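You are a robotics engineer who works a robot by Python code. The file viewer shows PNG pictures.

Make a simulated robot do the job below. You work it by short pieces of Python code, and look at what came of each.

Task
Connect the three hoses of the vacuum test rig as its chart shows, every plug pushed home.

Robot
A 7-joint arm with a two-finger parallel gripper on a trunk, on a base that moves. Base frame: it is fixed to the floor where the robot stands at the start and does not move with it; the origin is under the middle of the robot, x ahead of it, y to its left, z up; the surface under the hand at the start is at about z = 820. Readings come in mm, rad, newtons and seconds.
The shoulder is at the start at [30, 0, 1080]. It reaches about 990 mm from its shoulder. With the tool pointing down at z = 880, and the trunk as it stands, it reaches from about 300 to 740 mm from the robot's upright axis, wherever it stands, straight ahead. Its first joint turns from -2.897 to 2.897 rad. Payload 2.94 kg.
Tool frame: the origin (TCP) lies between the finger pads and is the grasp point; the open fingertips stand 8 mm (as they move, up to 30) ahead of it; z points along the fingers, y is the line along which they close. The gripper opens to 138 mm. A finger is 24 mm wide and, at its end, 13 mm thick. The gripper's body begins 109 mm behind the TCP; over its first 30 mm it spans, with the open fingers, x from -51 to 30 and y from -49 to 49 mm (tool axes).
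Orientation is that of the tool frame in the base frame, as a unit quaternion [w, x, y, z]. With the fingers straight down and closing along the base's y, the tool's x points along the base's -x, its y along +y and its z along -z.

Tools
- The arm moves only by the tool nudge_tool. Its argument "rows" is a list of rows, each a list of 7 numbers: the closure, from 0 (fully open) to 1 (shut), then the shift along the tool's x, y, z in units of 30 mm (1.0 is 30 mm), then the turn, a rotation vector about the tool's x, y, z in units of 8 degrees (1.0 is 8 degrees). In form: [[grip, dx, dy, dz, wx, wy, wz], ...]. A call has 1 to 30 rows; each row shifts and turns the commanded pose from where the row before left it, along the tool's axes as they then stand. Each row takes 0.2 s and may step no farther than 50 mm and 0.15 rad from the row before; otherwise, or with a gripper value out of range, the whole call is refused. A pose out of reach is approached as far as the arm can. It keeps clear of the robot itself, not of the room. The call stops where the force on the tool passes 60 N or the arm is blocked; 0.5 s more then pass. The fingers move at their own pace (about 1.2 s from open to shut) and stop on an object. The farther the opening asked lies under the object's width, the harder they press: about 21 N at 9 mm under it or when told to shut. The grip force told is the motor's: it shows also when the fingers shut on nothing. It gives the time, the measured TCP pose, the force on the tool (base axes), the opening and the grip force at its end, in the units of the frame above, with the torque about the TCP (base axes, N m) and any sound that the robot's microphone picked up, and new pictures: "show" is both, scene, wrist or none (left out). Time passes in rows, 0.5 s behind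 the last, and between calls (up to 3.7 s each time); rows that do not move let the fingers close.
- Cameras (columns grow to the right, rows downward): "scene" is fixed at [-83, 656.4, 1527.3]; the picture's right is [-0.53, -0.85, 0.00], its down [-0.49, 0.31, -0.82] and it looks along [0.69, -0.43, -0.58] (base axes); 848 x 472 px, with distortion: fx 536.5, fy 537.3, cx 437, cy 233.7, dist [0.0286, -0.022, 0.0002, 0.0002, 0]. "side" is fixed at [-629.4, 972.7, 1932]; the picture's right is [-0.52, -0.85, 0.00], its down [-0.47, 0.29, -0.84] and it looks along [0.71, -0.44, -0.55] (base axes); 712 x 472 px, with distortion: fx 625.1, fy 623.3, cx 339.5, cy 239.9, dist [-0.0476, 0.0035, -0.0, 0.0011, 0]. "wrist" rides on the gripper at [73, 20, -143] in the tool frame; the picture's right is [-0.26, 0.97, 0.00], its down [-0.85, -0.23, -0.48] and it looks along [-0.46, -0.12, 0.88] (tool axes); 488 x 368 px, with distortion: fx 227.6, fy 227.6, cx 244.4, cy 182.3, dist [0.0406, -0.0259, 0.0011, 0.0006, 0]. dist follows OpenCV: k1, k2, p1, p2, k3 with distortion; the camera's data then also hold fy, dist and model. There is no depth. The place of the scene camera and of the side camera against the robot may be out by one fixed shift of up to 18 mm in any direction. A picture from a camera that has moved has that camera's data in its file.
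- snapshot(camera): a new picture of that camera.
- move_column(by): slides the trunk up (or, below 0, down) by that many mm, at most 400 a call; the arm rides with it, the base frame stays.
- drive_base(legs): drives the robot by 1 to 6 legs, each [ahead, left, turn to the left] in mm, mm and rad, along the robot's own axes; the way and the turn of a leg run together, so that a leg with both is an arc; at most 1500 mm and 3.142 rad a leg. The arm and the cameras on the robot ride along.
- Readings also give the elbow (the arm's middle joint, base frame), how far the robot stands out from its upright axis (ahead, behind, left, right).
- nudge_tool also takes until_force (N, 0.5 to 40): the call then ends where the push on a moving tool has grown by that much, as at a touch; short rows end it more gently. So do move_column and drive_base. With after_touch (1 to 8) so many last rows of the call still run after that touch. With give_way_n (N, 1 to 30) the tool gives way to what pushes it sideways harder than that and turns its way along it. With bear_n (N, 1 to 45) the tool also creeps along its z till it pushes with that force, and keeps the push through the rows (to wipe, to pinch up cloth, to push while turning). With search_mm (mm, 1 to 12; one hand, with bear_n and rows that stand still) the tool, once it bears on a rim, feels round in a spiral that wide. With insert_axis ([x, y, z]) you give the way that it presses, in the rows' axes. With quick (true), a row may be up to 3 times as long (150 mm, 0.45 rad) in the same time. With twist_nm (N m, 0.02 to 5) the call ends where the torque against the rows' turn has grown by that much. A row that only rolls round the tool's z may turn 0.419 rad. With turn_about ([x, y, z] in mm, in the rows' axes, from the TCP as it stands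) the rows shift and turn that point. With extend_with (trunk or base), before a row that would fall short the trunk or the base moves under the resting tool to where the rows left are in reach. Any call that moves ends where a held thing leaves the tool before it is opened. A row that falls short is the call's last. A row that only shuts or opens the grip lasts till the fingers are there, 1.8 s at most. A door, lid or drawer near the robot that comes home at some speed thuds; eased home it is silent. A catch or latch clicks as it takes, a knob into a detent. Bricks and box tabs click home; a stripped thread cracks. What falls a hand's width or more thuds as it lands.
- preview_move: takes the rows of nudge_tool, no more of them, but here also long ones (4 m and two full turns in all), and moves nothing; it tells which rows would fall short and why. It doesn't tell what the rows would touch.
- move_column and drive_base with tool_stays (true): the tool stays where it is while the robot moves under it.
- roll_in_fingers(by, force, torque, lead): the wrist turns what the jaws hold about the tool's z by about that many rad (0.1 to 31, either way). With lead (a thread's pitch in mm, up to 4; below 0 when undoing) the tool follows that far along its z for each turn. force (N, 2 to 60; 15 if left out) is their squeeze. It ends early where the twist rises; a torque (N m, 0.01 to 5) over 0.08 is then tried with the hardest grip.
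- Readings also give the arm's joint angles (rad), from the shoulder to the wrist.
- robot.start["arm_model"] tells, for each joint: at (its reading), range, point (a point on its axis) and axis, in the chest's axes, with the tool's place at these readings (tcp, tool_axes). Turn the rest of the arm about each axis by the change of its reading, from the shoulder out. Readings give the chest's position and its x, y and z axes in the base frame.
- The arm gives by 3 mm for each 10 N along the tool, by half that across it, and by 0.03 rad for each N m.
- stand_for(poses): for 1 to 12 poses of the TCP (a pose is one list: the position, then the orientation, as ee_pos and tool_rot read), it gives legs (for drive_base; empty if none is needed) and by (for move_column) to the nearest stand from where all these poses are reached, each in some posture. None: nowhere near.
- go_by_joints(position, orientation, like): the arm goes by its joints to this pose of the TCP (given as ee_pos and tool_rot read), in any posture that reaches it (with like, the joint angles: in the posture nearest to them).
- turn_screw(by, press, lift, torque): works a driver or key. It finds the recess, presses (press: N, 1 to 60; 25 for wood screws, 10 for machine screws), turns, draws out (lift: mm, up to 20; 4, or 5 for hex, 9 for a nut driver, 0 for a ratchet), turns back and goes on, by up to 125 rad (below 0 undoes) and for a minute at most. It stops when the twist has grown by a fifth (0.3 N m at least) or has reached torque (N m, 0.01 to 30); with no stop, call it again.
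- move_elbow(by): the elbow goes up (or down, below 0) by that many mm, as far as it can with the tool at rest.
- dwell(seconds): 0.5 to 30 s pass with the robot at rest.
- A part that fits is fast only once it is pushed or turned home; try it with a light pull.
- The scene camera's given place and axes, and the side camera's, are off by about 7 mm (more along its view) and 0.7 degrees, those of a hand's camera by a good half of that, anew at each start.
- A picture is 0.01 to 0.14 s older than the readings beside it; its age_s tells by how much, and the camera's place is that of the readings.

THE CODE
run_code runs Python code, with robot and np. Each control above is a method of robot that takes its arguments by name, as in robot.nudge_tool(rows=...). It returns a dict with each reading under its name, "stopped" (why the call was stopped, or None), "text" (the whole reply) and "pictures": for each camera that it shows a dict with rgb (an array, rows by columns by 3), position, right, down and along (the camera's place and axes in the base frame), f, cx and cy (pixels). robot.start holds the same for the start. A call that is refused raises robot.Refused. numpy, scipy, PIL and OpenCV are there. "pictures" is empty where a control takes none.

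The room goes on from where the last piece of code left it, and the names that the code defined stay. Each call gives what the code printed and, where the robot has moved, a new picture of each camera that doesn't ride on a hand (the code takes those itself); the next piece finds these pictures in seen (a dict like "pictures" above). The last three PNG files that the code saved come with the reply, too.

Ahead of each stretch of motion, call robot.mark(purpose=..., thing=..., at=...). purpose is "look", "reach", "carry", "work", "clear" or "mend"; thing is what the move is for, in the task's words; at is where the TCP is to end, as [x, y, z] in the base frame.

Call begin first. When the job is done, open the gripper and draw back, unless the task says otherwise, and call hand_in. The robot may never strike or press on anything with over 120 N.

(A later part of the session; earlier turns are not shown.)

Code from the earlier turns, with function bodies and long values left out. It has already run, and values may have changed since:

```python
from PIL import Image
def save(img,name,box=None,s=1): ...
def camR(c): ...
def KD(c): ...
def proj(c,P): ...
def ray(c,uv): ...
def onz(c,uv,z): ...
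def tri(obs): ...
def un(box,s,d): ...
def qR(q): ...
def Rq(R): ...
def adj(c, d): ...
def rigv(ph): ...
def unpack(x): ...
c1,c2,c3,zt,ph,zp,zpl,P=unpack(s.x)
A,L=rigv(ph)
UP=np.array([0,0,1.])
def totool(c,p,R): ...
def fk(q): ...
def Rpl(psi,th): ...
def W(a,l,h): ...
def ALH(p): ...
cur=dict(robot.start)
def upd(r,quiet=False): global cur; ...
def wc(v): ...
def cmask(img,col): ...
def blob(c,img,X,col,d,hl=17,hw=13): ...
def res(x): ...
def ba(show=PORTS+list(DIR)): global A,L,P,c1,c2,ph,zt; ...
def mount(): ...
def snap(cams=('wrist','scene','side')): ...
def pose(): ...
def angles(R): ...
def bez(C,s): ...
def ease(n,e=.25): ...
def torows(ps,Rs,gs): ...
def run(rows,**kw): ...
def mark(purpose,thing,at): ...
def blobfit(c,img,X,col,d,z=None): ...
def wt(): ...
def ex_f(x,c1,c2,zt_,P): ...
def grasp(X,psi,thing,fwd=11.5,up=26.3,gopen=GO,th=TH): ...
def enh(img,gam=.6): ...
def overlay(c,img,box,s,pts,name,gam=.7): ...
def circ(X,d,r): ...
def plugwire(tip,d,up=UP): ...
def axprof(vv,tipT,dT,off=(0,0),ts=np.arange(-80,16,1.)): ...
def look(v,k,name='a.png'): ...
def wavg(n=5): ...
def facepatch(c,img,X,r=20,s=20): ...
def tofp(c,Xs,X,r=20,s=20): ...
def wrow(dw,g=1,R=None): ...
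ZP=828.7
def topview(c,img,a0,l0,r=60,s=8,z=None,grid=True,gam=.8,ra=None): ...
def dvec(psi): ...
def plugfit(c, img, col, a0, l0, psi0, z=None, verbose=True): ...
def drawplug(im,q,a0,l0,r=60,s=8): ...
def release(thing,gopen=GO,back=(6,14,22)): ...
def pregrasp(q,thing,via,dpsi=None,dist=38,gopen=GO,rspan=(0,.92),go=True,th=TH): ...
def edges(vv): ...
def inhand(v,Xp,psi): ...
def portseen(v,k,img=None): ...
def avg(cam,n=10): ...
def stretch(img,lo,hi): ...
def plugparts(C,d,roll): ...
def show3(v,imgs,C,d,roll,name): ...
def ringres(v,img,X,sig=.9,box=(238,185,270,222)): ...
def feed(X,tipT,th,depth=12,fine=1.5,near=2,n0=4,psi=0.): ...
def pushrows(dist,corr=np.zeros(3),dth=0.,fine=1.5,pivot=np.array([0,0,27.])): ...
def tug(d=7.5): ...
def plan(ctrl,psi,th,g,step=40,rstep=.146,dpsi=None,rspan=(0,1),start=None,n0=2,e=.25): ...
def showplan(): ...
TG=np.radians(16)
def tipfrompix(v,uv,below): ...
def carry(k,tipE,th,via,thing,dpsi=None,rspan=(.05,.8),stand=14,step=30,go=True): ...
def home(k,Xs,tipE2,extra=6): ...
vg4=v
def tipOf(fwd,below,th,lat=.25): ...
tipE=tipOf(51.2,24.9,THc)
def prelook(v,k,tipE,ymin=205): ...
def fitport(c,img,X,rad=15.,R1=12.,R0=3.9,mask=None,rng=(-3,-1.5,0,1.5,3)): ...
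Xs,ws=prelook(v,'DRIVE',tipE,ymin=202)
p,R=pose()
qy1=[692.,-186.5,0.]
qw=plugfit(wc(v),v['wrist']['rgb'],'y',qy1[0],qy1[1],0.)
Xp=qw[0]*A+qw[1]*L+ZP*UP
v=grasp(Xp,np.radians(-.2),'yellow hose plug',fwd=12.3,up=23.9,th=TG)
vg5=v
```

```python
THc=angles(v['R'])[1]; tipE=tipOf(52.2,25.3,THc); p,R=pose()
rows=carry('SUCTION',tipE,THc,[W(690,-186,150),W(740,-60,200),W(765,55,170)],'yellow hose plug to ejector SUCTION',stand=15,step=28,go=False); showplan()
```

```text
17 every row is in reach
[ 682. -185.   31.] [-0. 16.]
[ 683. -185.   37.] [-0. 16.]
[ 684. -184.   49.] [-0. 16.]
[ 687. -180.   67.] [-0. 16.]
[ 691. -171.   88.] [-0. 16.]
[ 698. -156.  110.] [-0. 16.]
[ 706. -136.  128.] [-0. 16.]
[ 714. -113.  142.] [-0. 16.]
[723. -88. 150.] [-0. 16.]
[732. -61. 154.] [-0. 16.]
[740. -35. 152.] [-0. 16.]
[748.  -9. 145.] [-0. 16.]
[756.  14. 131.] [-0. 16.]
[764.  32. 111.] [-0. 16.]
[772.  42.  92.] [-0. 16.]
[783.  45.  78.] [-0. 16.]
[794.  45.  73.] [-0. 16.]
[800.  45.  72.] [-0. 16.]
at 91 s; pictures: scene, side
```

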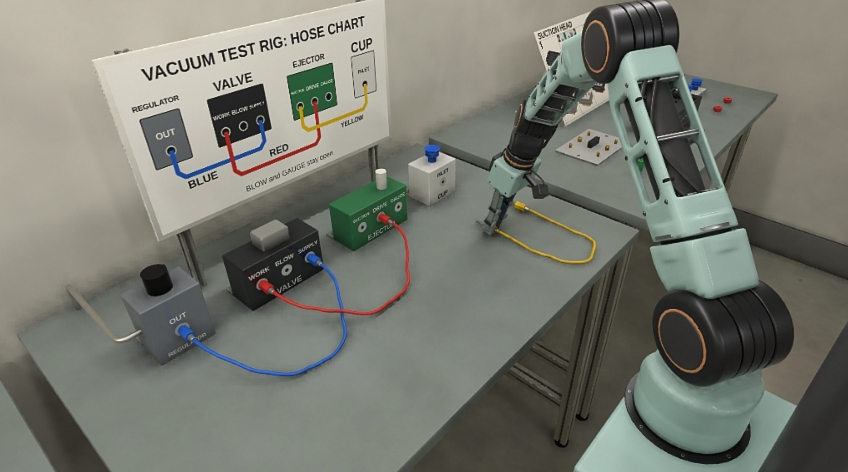

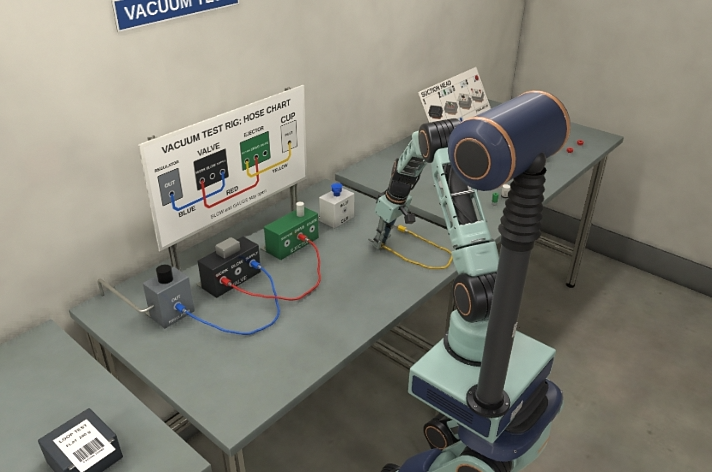

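```python
mark('carry','yellow hose plug to ejector SUCTION',plan.ps[-1]); v=run(rows)
Xs,ws=prelook(v,'SUCTION',tipE,ymin=202)
for k in('GAUGE','BLOW'): print(k,fitport(wc(v),ws,P[k],rad=14)[1:])
save(np.hstack([enh(vv,.7)[130:220,215:285] for vv in(vg5['wrist']['rgb'],ws)]),'b.png',None,9)
save(v['wrist']['rgb'],'c.png',None,2)
```

```text
t: 95.3
ee_pos: [752.0, 275.8, 894.6]
tool_rot: [0.139, -0.145, 0.979, 0.019]
ft_force: [0.1, 0.3, 0.6]
moment: [-0.01, -0.01, -0.03]
gripper_width: 18.1
grasp_force: 20.9
joint angles: [-0.005, 0.714, -0.199, 1.489, 0.255, 0.681, -0.297]
elbow: [375.1, 230.8, 1332.9]
joints allow a turn about the tool's z of: [3.84, -3.491]
trunk travel left (down, up): [-301.0, 153.0]
robot x, y, heading: [89.7, 147.5, 0.299]
stands out: [684.0, 283.0, 283.0, 283.0]
chest position: [93.9, 149.3, 1079.2]
chest axes: [[0.9547, 0.2976, -0.0001], [-0.2976, 0.9547, 0.0], [0.0001, 0.0, 1.0]]
ALH [799.72  44.83  72.96] F(alh) [0.18 0.26 0.6 ]
pose ALH [797.52  46.57  72.06] psi,th [-0.1  16.14] roll -0.21
own [ 0.75 -1.04] 0.20268609838578328
tip-port [-17.09   0.6    1.19] edges (np.float64(-63.0), np.float64(-16.25))
GAUGE (array([ 0.29, -1.07]), np.float64(0.13410265954526276))
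BLOW (array([ 1.08, -0.87]), np.float64(0.17373934001562624))
at 95 s; pictures: scene, side, a.png, b.png, c.png
```

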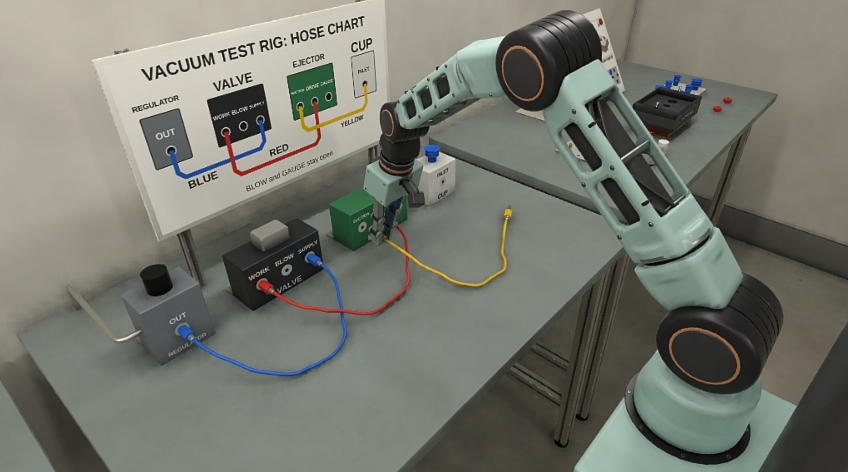

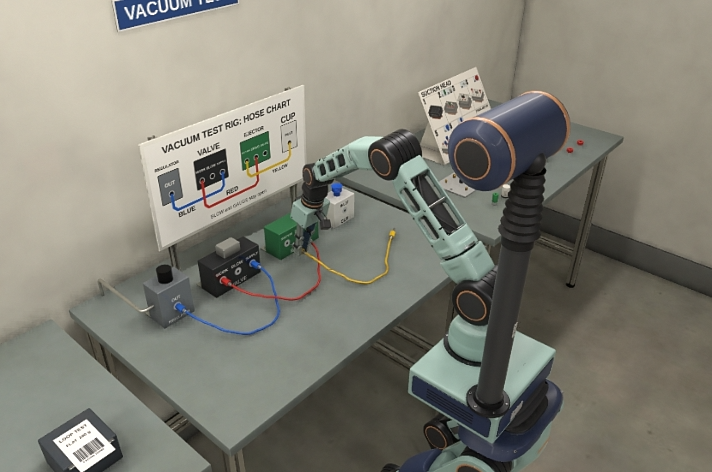

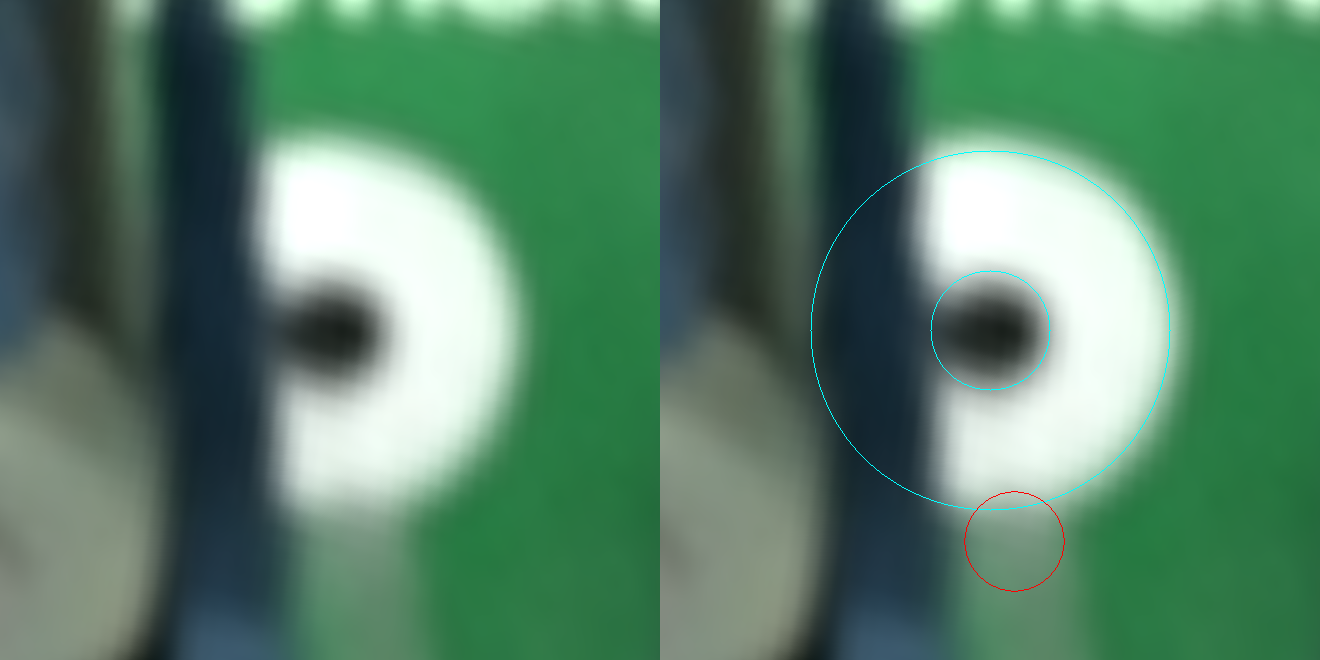

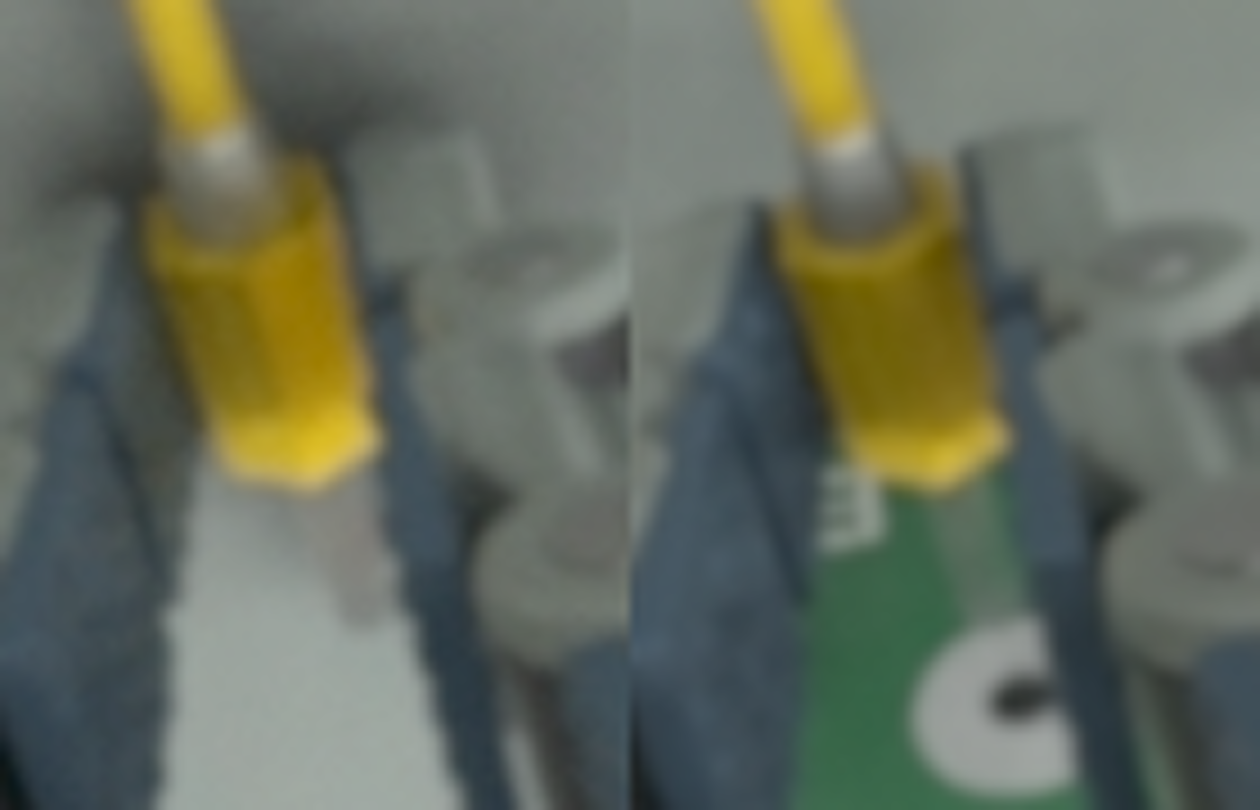

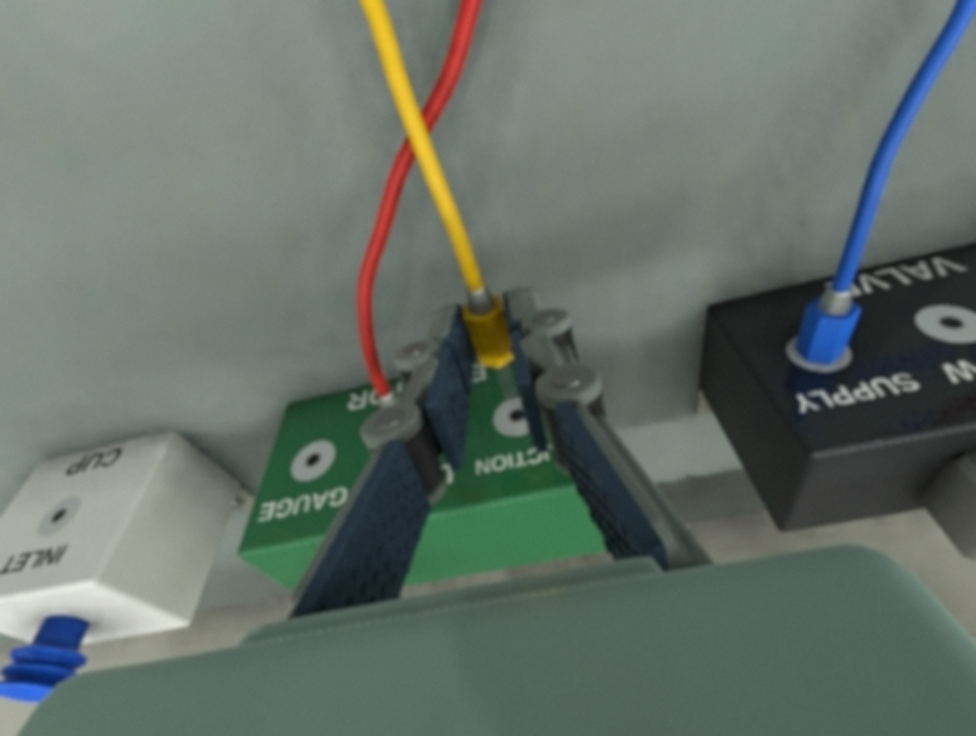

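```python
Xs=Xs+.5*UP-.8*A
mark('work','yellow hose plug into ejector SUCTION',Xs+30*A-Rpl(0,THc)@tipE)
v=run(feed(Xs,tipE,THc,depth=10),until_force=6)
dep=(v['p']+v['R']@tipE-Xs)@A; print('tip',ALH(v['p']+v['R']@tipE)-ALH(Xs),edges(v)); look(v,'SUCTION','c.png')
if dep>6 and abs(edges(v)[0]+63)<1: v=home('SUCTION',Xs,tipE,extra=5)
```

```text
t: 98.0
ee_pos: [773.7, 282.8, 890.8]
tool_rot: [0.136, -0.146, 0.98, 0.022]
ft_force: [-2.5, 0.9, 1.0]
moment: [0.01, 0.06, 0.09]
gripper_width: 18.1
grasp_force: 20.6
joint angles: [0.009, 0.784, -0.194, 1.363, 0.257, 0.745, -0.288]
elbow: [388.6, 235.0, 1311.1]
joints allow a turn about the tool's z of: [3.665, -3.491]
trunk travel left (down, up): [-301.0, 153.0]
robot x, y, heading: [89.7, 147.5, 0.299]
stands out: [708.0, 283.0, 283.0, 283.0]
chest position: [93.5, 149.4, 1079.2]
chest axes: [[0.9547, 0.2976, 0.0004], [-0.2976, 0.9547, -0.0002], [-0.0004, 0.0001, 1.0]]
ALH [822.52  45.21  69.16] F(alh) [-2.13  1.59  1.  ]
pose ALH [821.64  45.49  70.38] psi,th [ 0.12 15.78] roll 0.24
tip [ 7.67 -0.08 -1.32] (np.float64(-63.75), np.float64(-15.75))
t: 101.9
ee_pos: [794.4, 288.4, 892.3]
tool_rot: [0.132, -0.146, 0.98, 0.022]
ft_force: [-2.4, 1.0, 2.5]
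moment: [0.02, 0.04, 0.05]
gripper_width: 18.1
grasp_force: 20.1
joint angles: [0.012, 0.845, -0.195, 1.244, 0.25, 0.808, -0.265]
elbow: [404.4, 238.8, 1293.9]
joints allow a turn about the tool's z of: [3.665, -3.316]
trunk travel left (down, up): [-300.0, 153.0]
robot x, y, heading: [89.9, 147.5, 0.299]
stands out: [729.0, 283.0, 283.0, 283.0]
chest position: [93.6, 149.4, 1079.2]
chest axes: [[0.9547, 0.2977, 0.0005], [-0.2977, 0.9547, -0.0002], [-0.0005, 0.0, 1.0]]
heard: snap
stopped in row 16: the force on the tool changed by as much as was asked; the commanded pose now lies on the row's line, as far along as the tool got
ALH [843.96  44.54  70.66] F(alh) [-2.    1.66  2.5 ]
pose ALH [843.99  45.88  71.24] psi,th [ 0.  15.4] roll 0.27
tip [29.85  0.22 -0.8 ] (np.float64(-63.75), np.float64(-16.25)) SNAP
t: 103.0
ee_pos: [794.0, 288.4, 892.0]
tool_rot: [0.142, -0.146, 0.979, 0.023]
ft_force: [5.8, 2.0, -0.8]
mean force: [6.48, 1.84, -0.79]
moment: [0.04, -0.03, 0.0]
gripper_width: 18.1
grasp_force: 20.5
joint angles: [0.01, 0.829, -0.192, 1.278, 0.253, 0.771, -0.272]
elbow: [400.3, 233.8, 1298.6]
joints allow a turn about the tool's z of: [3.665, -3.316]
trunk travel left (down, up): [-300.0, 153.0]
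robot x, y, heading: [89.8, 147.5, 0.299]
stands out: [729.0, 283.0, 283.0, 283.0]
chest position: [94.4, 149.5, 1079.2]
chest axes: [[0.9547, 0.2976, -0.0007], [-0.2976, 0.9547, 0.0], [0.0007, 0.0002, 1.0]]
ALH [843.57  44.65  70.36] F(alh) [ 6.13  0.22 -0.8 ]
pose ALH [843.26  45.88  71.01] psi,th [ 0.06 16.48] roll 0.15
moved [-0.73  0.   -0.24] mean force along a 6.73497375067137
at 103 s; pictures: scene, side, c.png, a.png, b.png
```

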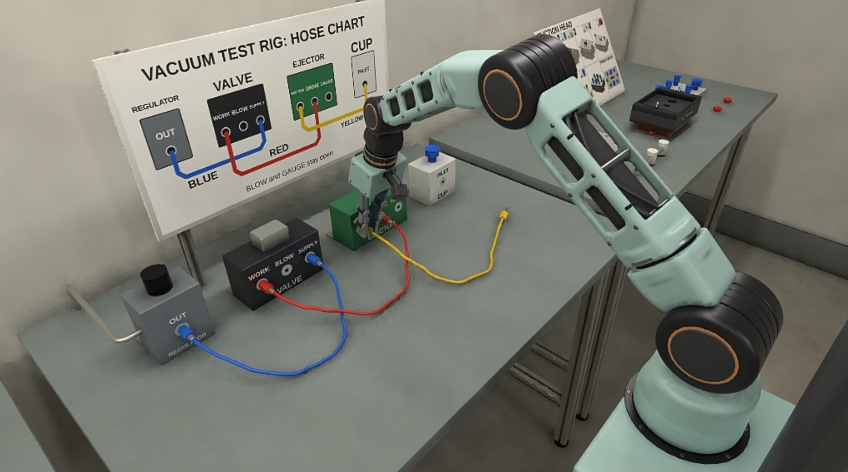

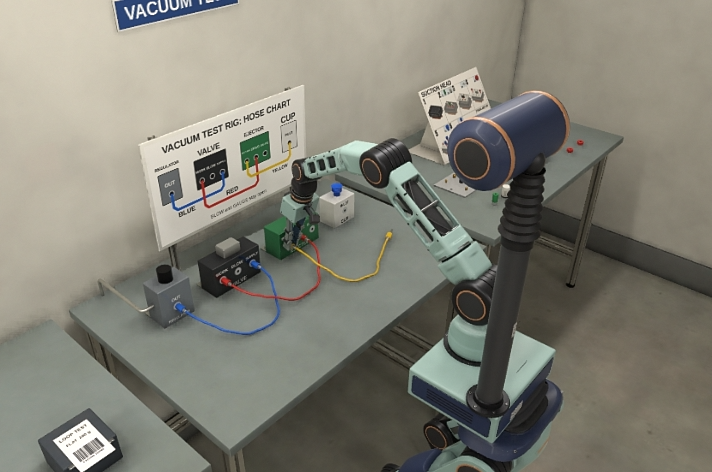

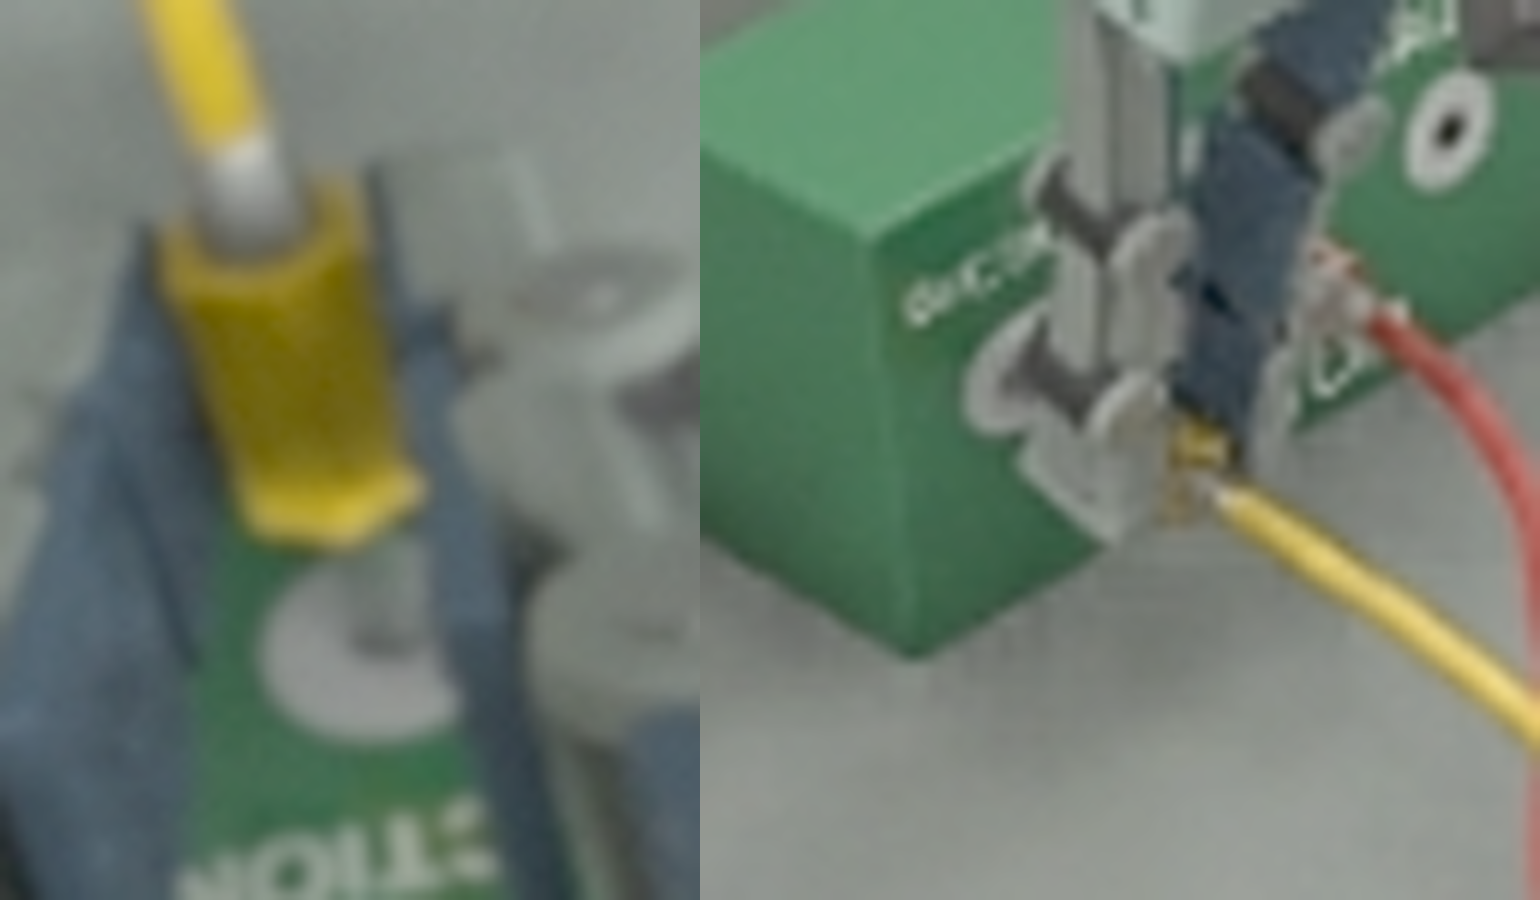

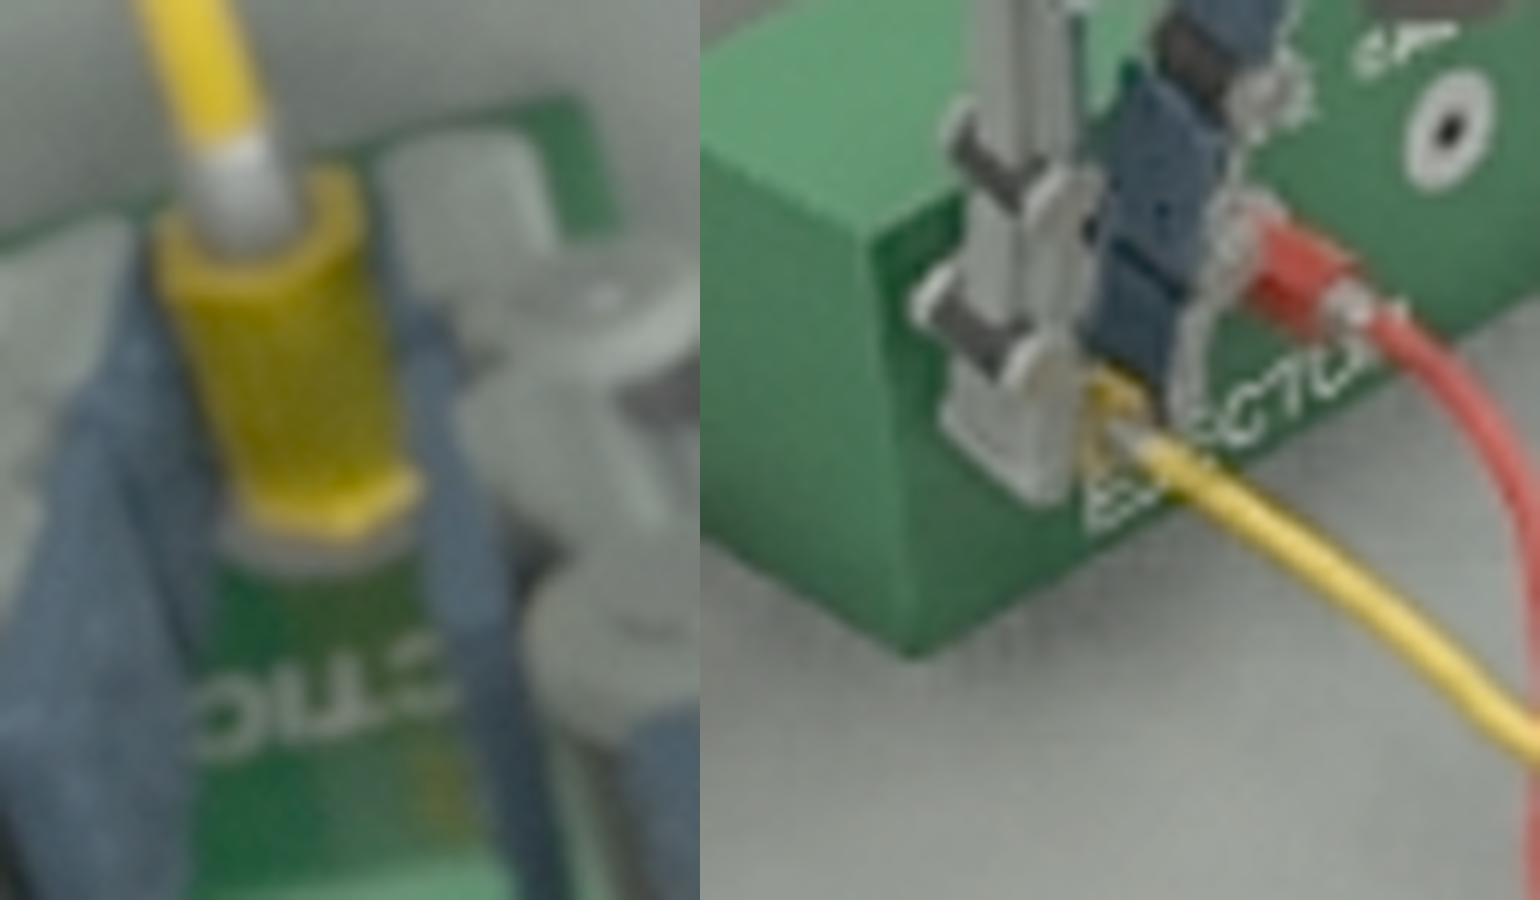

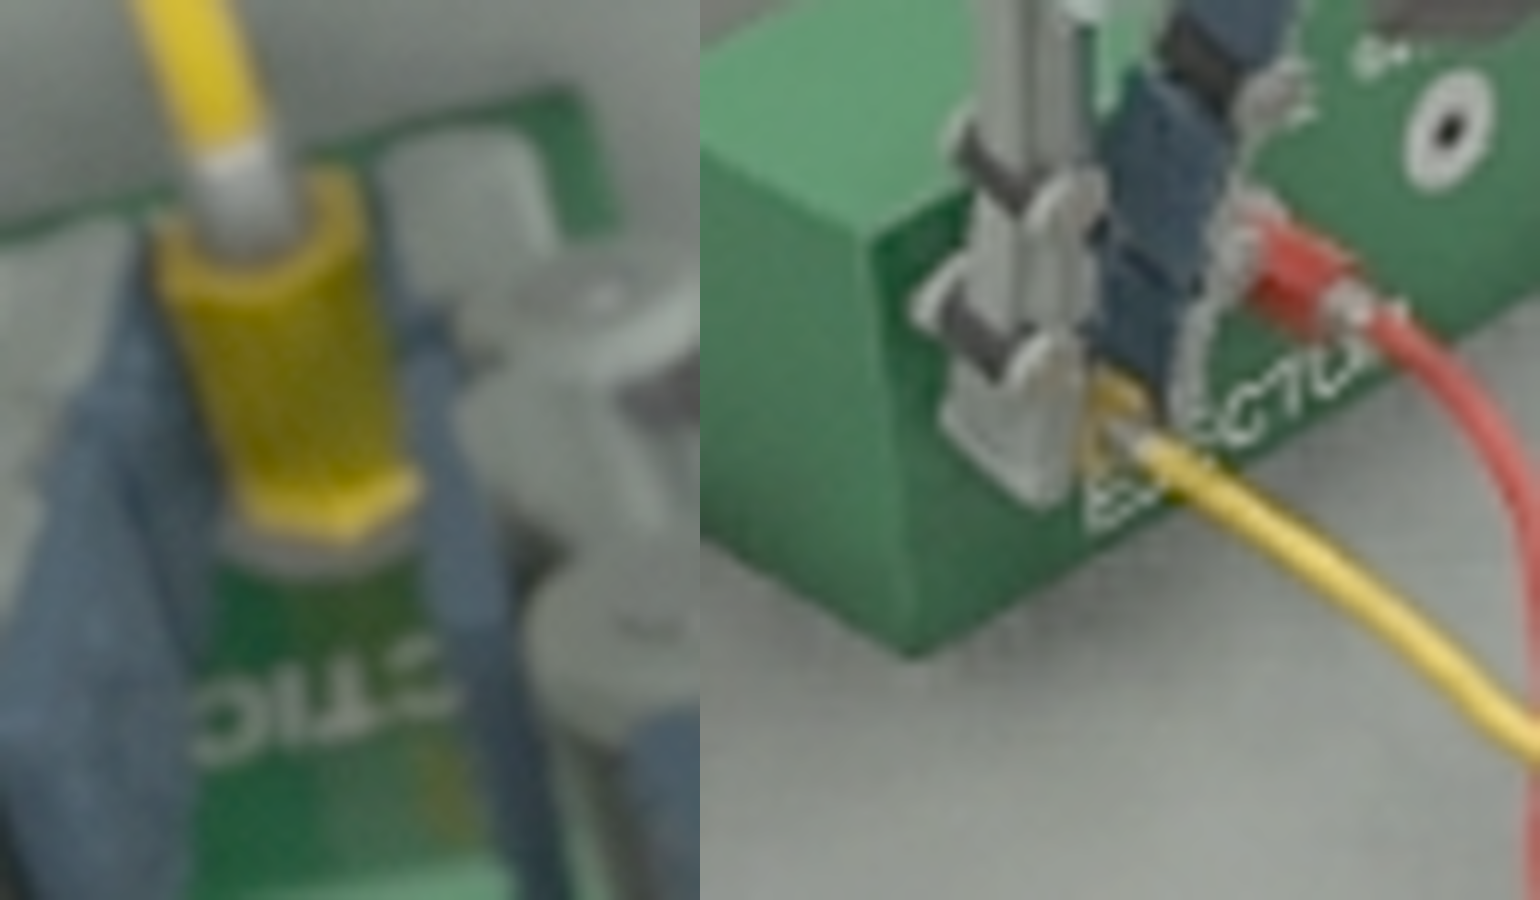

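```python
v=release('yellow hose plug in ejector SUCTION',gopen=.75)
save(enh(v['wrist']['rgb']),'a.png',(150,100,310,220),6)
X=ALH(onz(c1,(504,214),ZP)[0]); print(X)
q=plugfit(c1,v['scene']['rgb'],'y',X[0],X[1],np.radians(-50)); q_=plugfit(c2,v['side']['rgb'],'y',q[0],q[1],np.radians(q[2]))
Image.fromarray(np.hstack([drawplug(topview(c1,v['scene']['rgb'],q[0],q[1],s=6),q,q[0],q[1],s=6),drawplug(topview(c2,v['side']['rgb'],q[0],q[1],s=6),q,q[0],q[1],s=6)])).save('b.png')
if abs(q[2]-q_[2])<8 and np.hypot(*(q-q_)[:2])<6:
    p,R=pose(); qy2=[q[0]-1.5,q[1]+1,(q[2]+q_[2])/2]
    v=pregrasp(qy2,'second yellow hose plug',[p-R[:,2]*45-30*A-30*L],th=TG)
    qw=plugfit(wc(v),v['wrist']['rgb'],'y',qy2[0],qy2[1],np.radians(qy2[2]))
    Image.fromarray(drawplug(topview(wc(v),v['wrist']['rgb'],qw[0],qw[1],s=6),qw,qw[0],qw[1],s=6)).save('c.png')
```

```text
t: 105.2
ee_pos: [777.3, 283.3, 932.6]
tool_rot: [0.137, -0.146, 0.98, 0.021]
ft_force: [0.1, 0.1, 0.6]
moment: [0.01, 0.02, 0.0]
gripper_width: 34.0
grasp_force: 0.1
joint angles: [0.003, 0.735, -0.202, 1.325, 0.236, 0.827, -0.265]
elbow: [380.2, 232.4, 1321.9]
joints allow a turn about the tool's z of: [3.665, -3.316]
trunk travel left (down, up): [-300.0, 153.0]
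robot x, y, heading: [89.8, 147.5, 0.299]
stands out: [711.0, 283.0, 283.0, 283.0]
chest position: [93.8, 149.4, 1079.2]
chest axes: [[0.9547, 0.2976, 0.0], [-0.2976, 0.9547, -0.0001], [0.0, 0.0001, 1.0]]
ALH [826.11  44.64 110.96] F(alh) [0.12 0.07 0.6 ]
pose ALH [824.87  45.08 112.01] psi,th [-0.01 15.92] roll 0.17
[ 700.42 -251.46    7.06]
y a,l,psi [ 698.54 -245.36  -66.77] err 6.4
y a,l,psi [ 699.29 -245.8   -66.31] err 2.4
11 every row is in reach
t: 107.9
ee_pos: [724.1, -14.5, 890.9]
tool_rot: [0.128, 0.415, 0.899, -0.057]
ft_force: [-0.6, -0.3, 0.5]
moment: [0.0, 0.0, -0.03]
gripper_width: 40.9
grasp_force: 0.2
joint angles: [0.141, 0.784, -0.562, 1.491, 0.326, 0.742, 0.433]
elbow: [394.7, 183.8, 1316.7]
joints allow a turn about the tool's z of: [2.967, -4.189]
trunk travel left (down, up): [-300.0, 153.0]
robot x, y, heading: [89.7, 147.5, 0.299]
stands out: [595.0, 283.0, 283.0, 375.0]
chest position: [93.9, 149.3, 1079.2]
chest axes: [[0.9547, 0.2976, -0.0001], [-0.2976, 0.9547, 0.0], [0.0001, 0.0, 1.0]]
ALH [ 688.49 -224.76   69.26] F(alh) [-0.66 -0.11  0.5 ]
pose ALH [ 689.97 -224.15   69.61] psi,th [-66.53  16.07] roll 0.1
y a,l,psi [ 698.58 -244.17  -67.26] err 65.2
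at 108 s; pictures: scene, side, a.png, b.png, c.png
```

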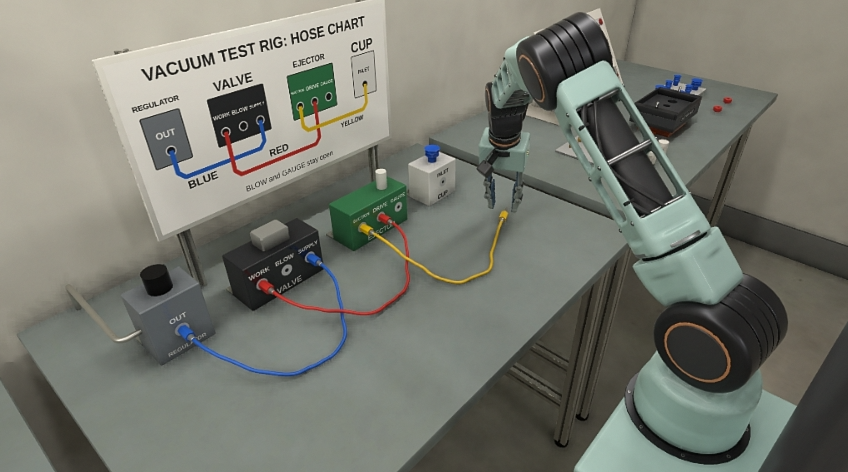

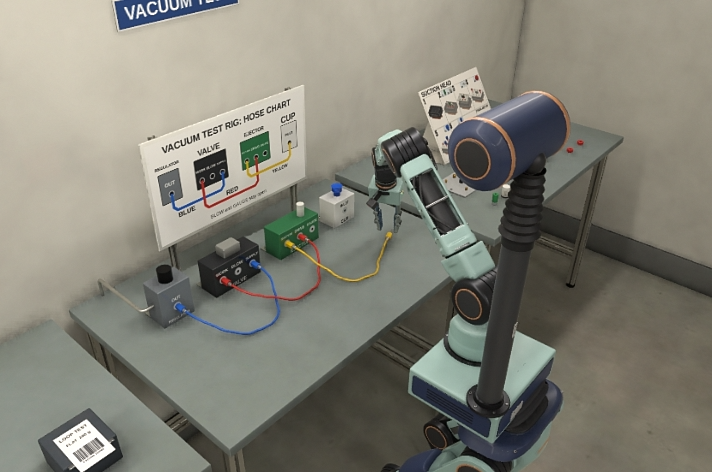

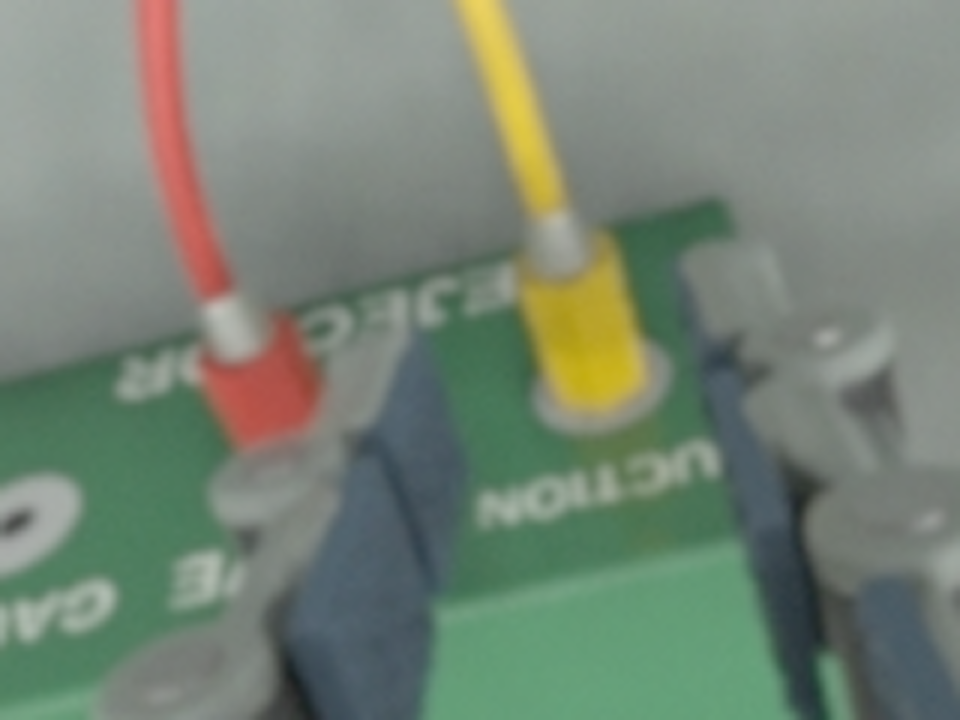

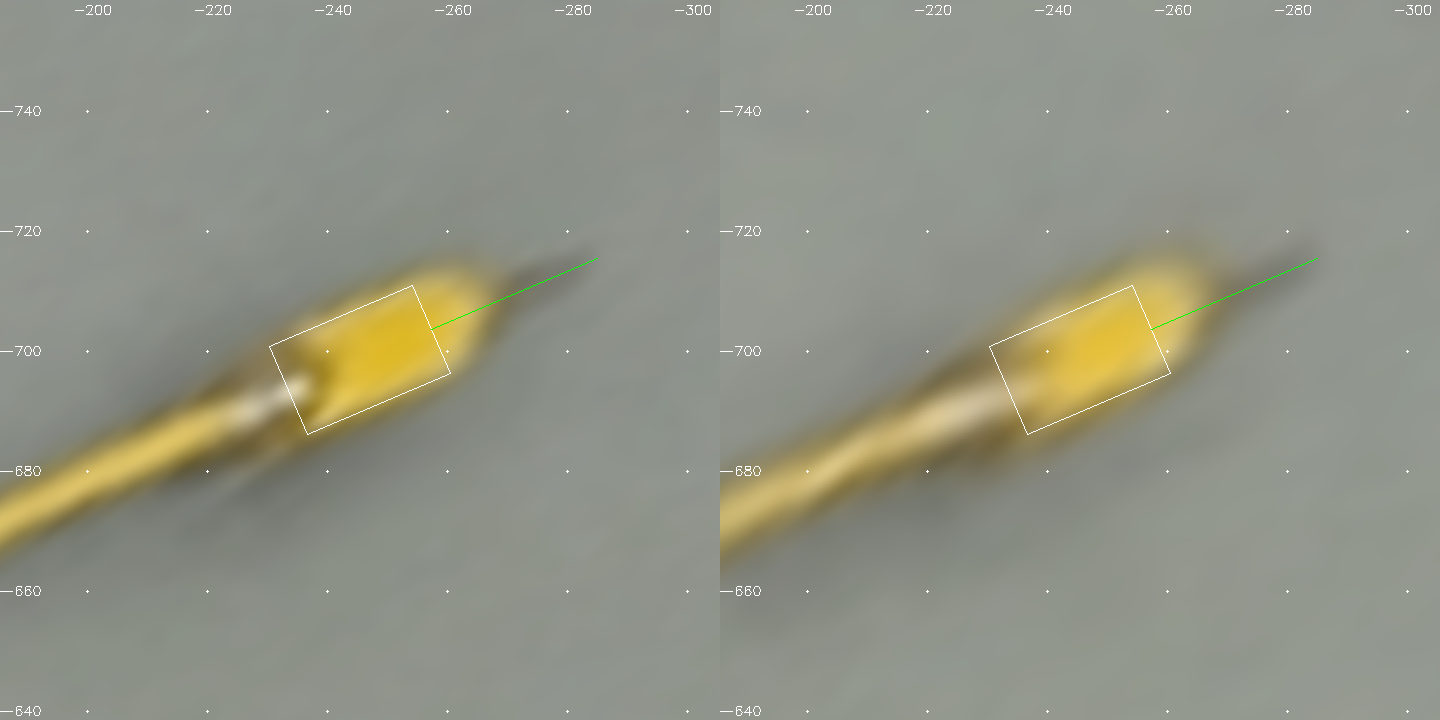

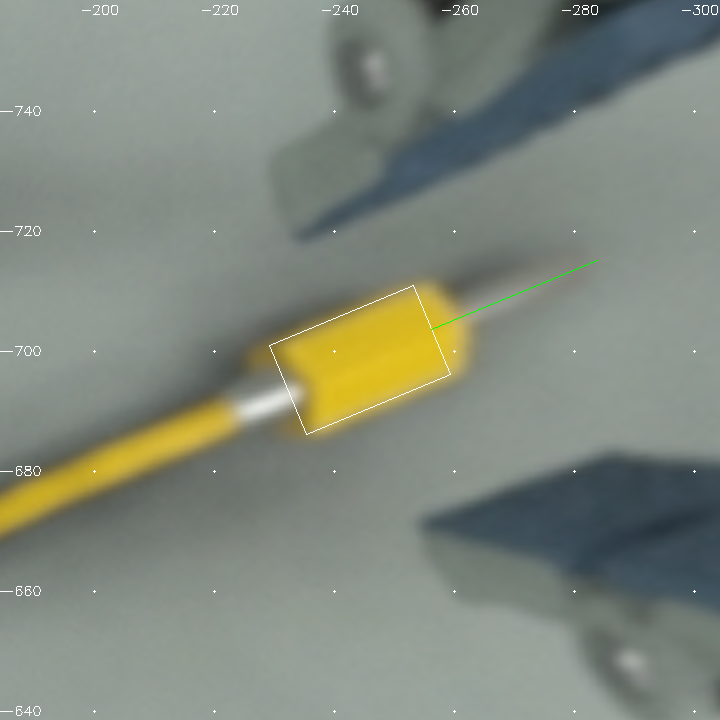

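```python
Xp=qw[0]*A+qw[1]*L+ZP*UP
v=grasp(Xp,np.radians(qw[2]),'second yellow hose plug',fwd=12.3,up=24.1,th=TG); vg6=v
e=edges(v); print(e,edges(vg5))
if 17<cur['gripper_width']<19 and abs(e[0]+63)<1.6:
    THc=angles(v['R'])[1]; tipE=tipOf(52.2+(e[0]+63),25.0,THc); p,R=pose()
    v=carry('INLET',tipE,THc,[p+50*UP],'yellow hose plug to cup INLET',rspan=(.1,.85),stand=15,step=18)
    Xs,ws=prelook(v,'INLET',tipE,ymin=202)
    print('GAUGE',fitport(wc(v),ws,P['GAUGE'],rad=14)[1:])
    save(np.hstack([enh(vv,.7)[130:220,215:285] for vv in(vg6['wrist']['rgb'],ws)]),'b.png',None,9)
    save(v['wrist']['rgb'],'c.png',None,2)
```

```text
target [ 693.82 -232.83   31.16] 5
t: 109.6
ee_pos: [730.8, -22.0, 853.0]
tool_rot: [0.127, 0.42, 0.897, -0.059]
ft_force: [-0.4, -1.0, 0.0]
mean force: [0.12, 0.18, -0.03]
moment: [0.01, 0.01, -0.03]
gripper_width: 18.3
grasp_force: 21.3
joint angles: [0.176, 0.86, -0.532, 1.463, 0.351, 0.693, 0.429]
elbow: [414.0, 177.7, 1293.0]
joints allow a turn about the tool's z of: [2.967, -4.189]
trunk travel left (down, up): [-300.0, 153.0]
robot x, y, heading: [89.7, 147.5, 0.299]
stands out: [600.0, 283.0, 283.0, 379.0]
chest position: [93.8, 149.3, 1079.2]
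chest axes: [[0.9547, 0.2976, 0.0], [-0.2976, 0.9547, 0.0], [0.0, 0.0, 1.0]]
ALH [ 692.71 -233.88   31.36] F(alh) [-0.67 -0.84  0.  ]
pose ALH [ 693.75 -232.78   31.07] psi,th [-66.99  16.12] roll -0.06
(np.float64(-63.5), np.float64(-19.0)) (np.float64(-63.0), np.float64(-17.0))
12 every row is in reach
t: 112.3
ee_pos: [829.3, 20.2, 890.7]
tool_rot: [0.14, -0.143, 0.98, 0.021]
ft_force: [0.5, 1.0, -0.1]
moment: [0.05, 0.01, -0.01]
gripper_width: 18.3
grasp_force: 20.7
joint angles: [0.51, 0.977, -0.086, 0.988, 0.265, 0.948, -0.667]
elbow: [433.9, 87.3, 1252.0]
joints allow a turn about the tool's z of: [4.014, -2.618]
trunk travel left (down, up): [-300.0, 153.0]
robot x, y, heading: [89.7, 147.5, 0.299]
stands out: [683.0, 283.0, 283.0, 393.0]
chest position: [93.8, 149.3, 1079.6]
chest axes: [[0.9547, 0.2976, 0.0], [-0.2976, 0.9547, 0.0], [0.0, 0.0, 1.0]]
ALH [ 799.23 -222.2    69.06] F(alh) [ 0.77  0.81 -0.1 ]
pose ALH [ 800.36 -222.48   67.81] psi,th [-0.17 16.25] roll 0.01
own [ 1.67 -0.18] 0.15969140353574637
tip-port [-14.64  -3.31  -3.17] edges (np.float64(-63.25), np.float64(-17.5))
GAUGE (array([ 0.07, -0.56]), np.float64(0.15922246993926242))
at 112 s; pictures: scene, side, a.png, b.png, c.png
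```

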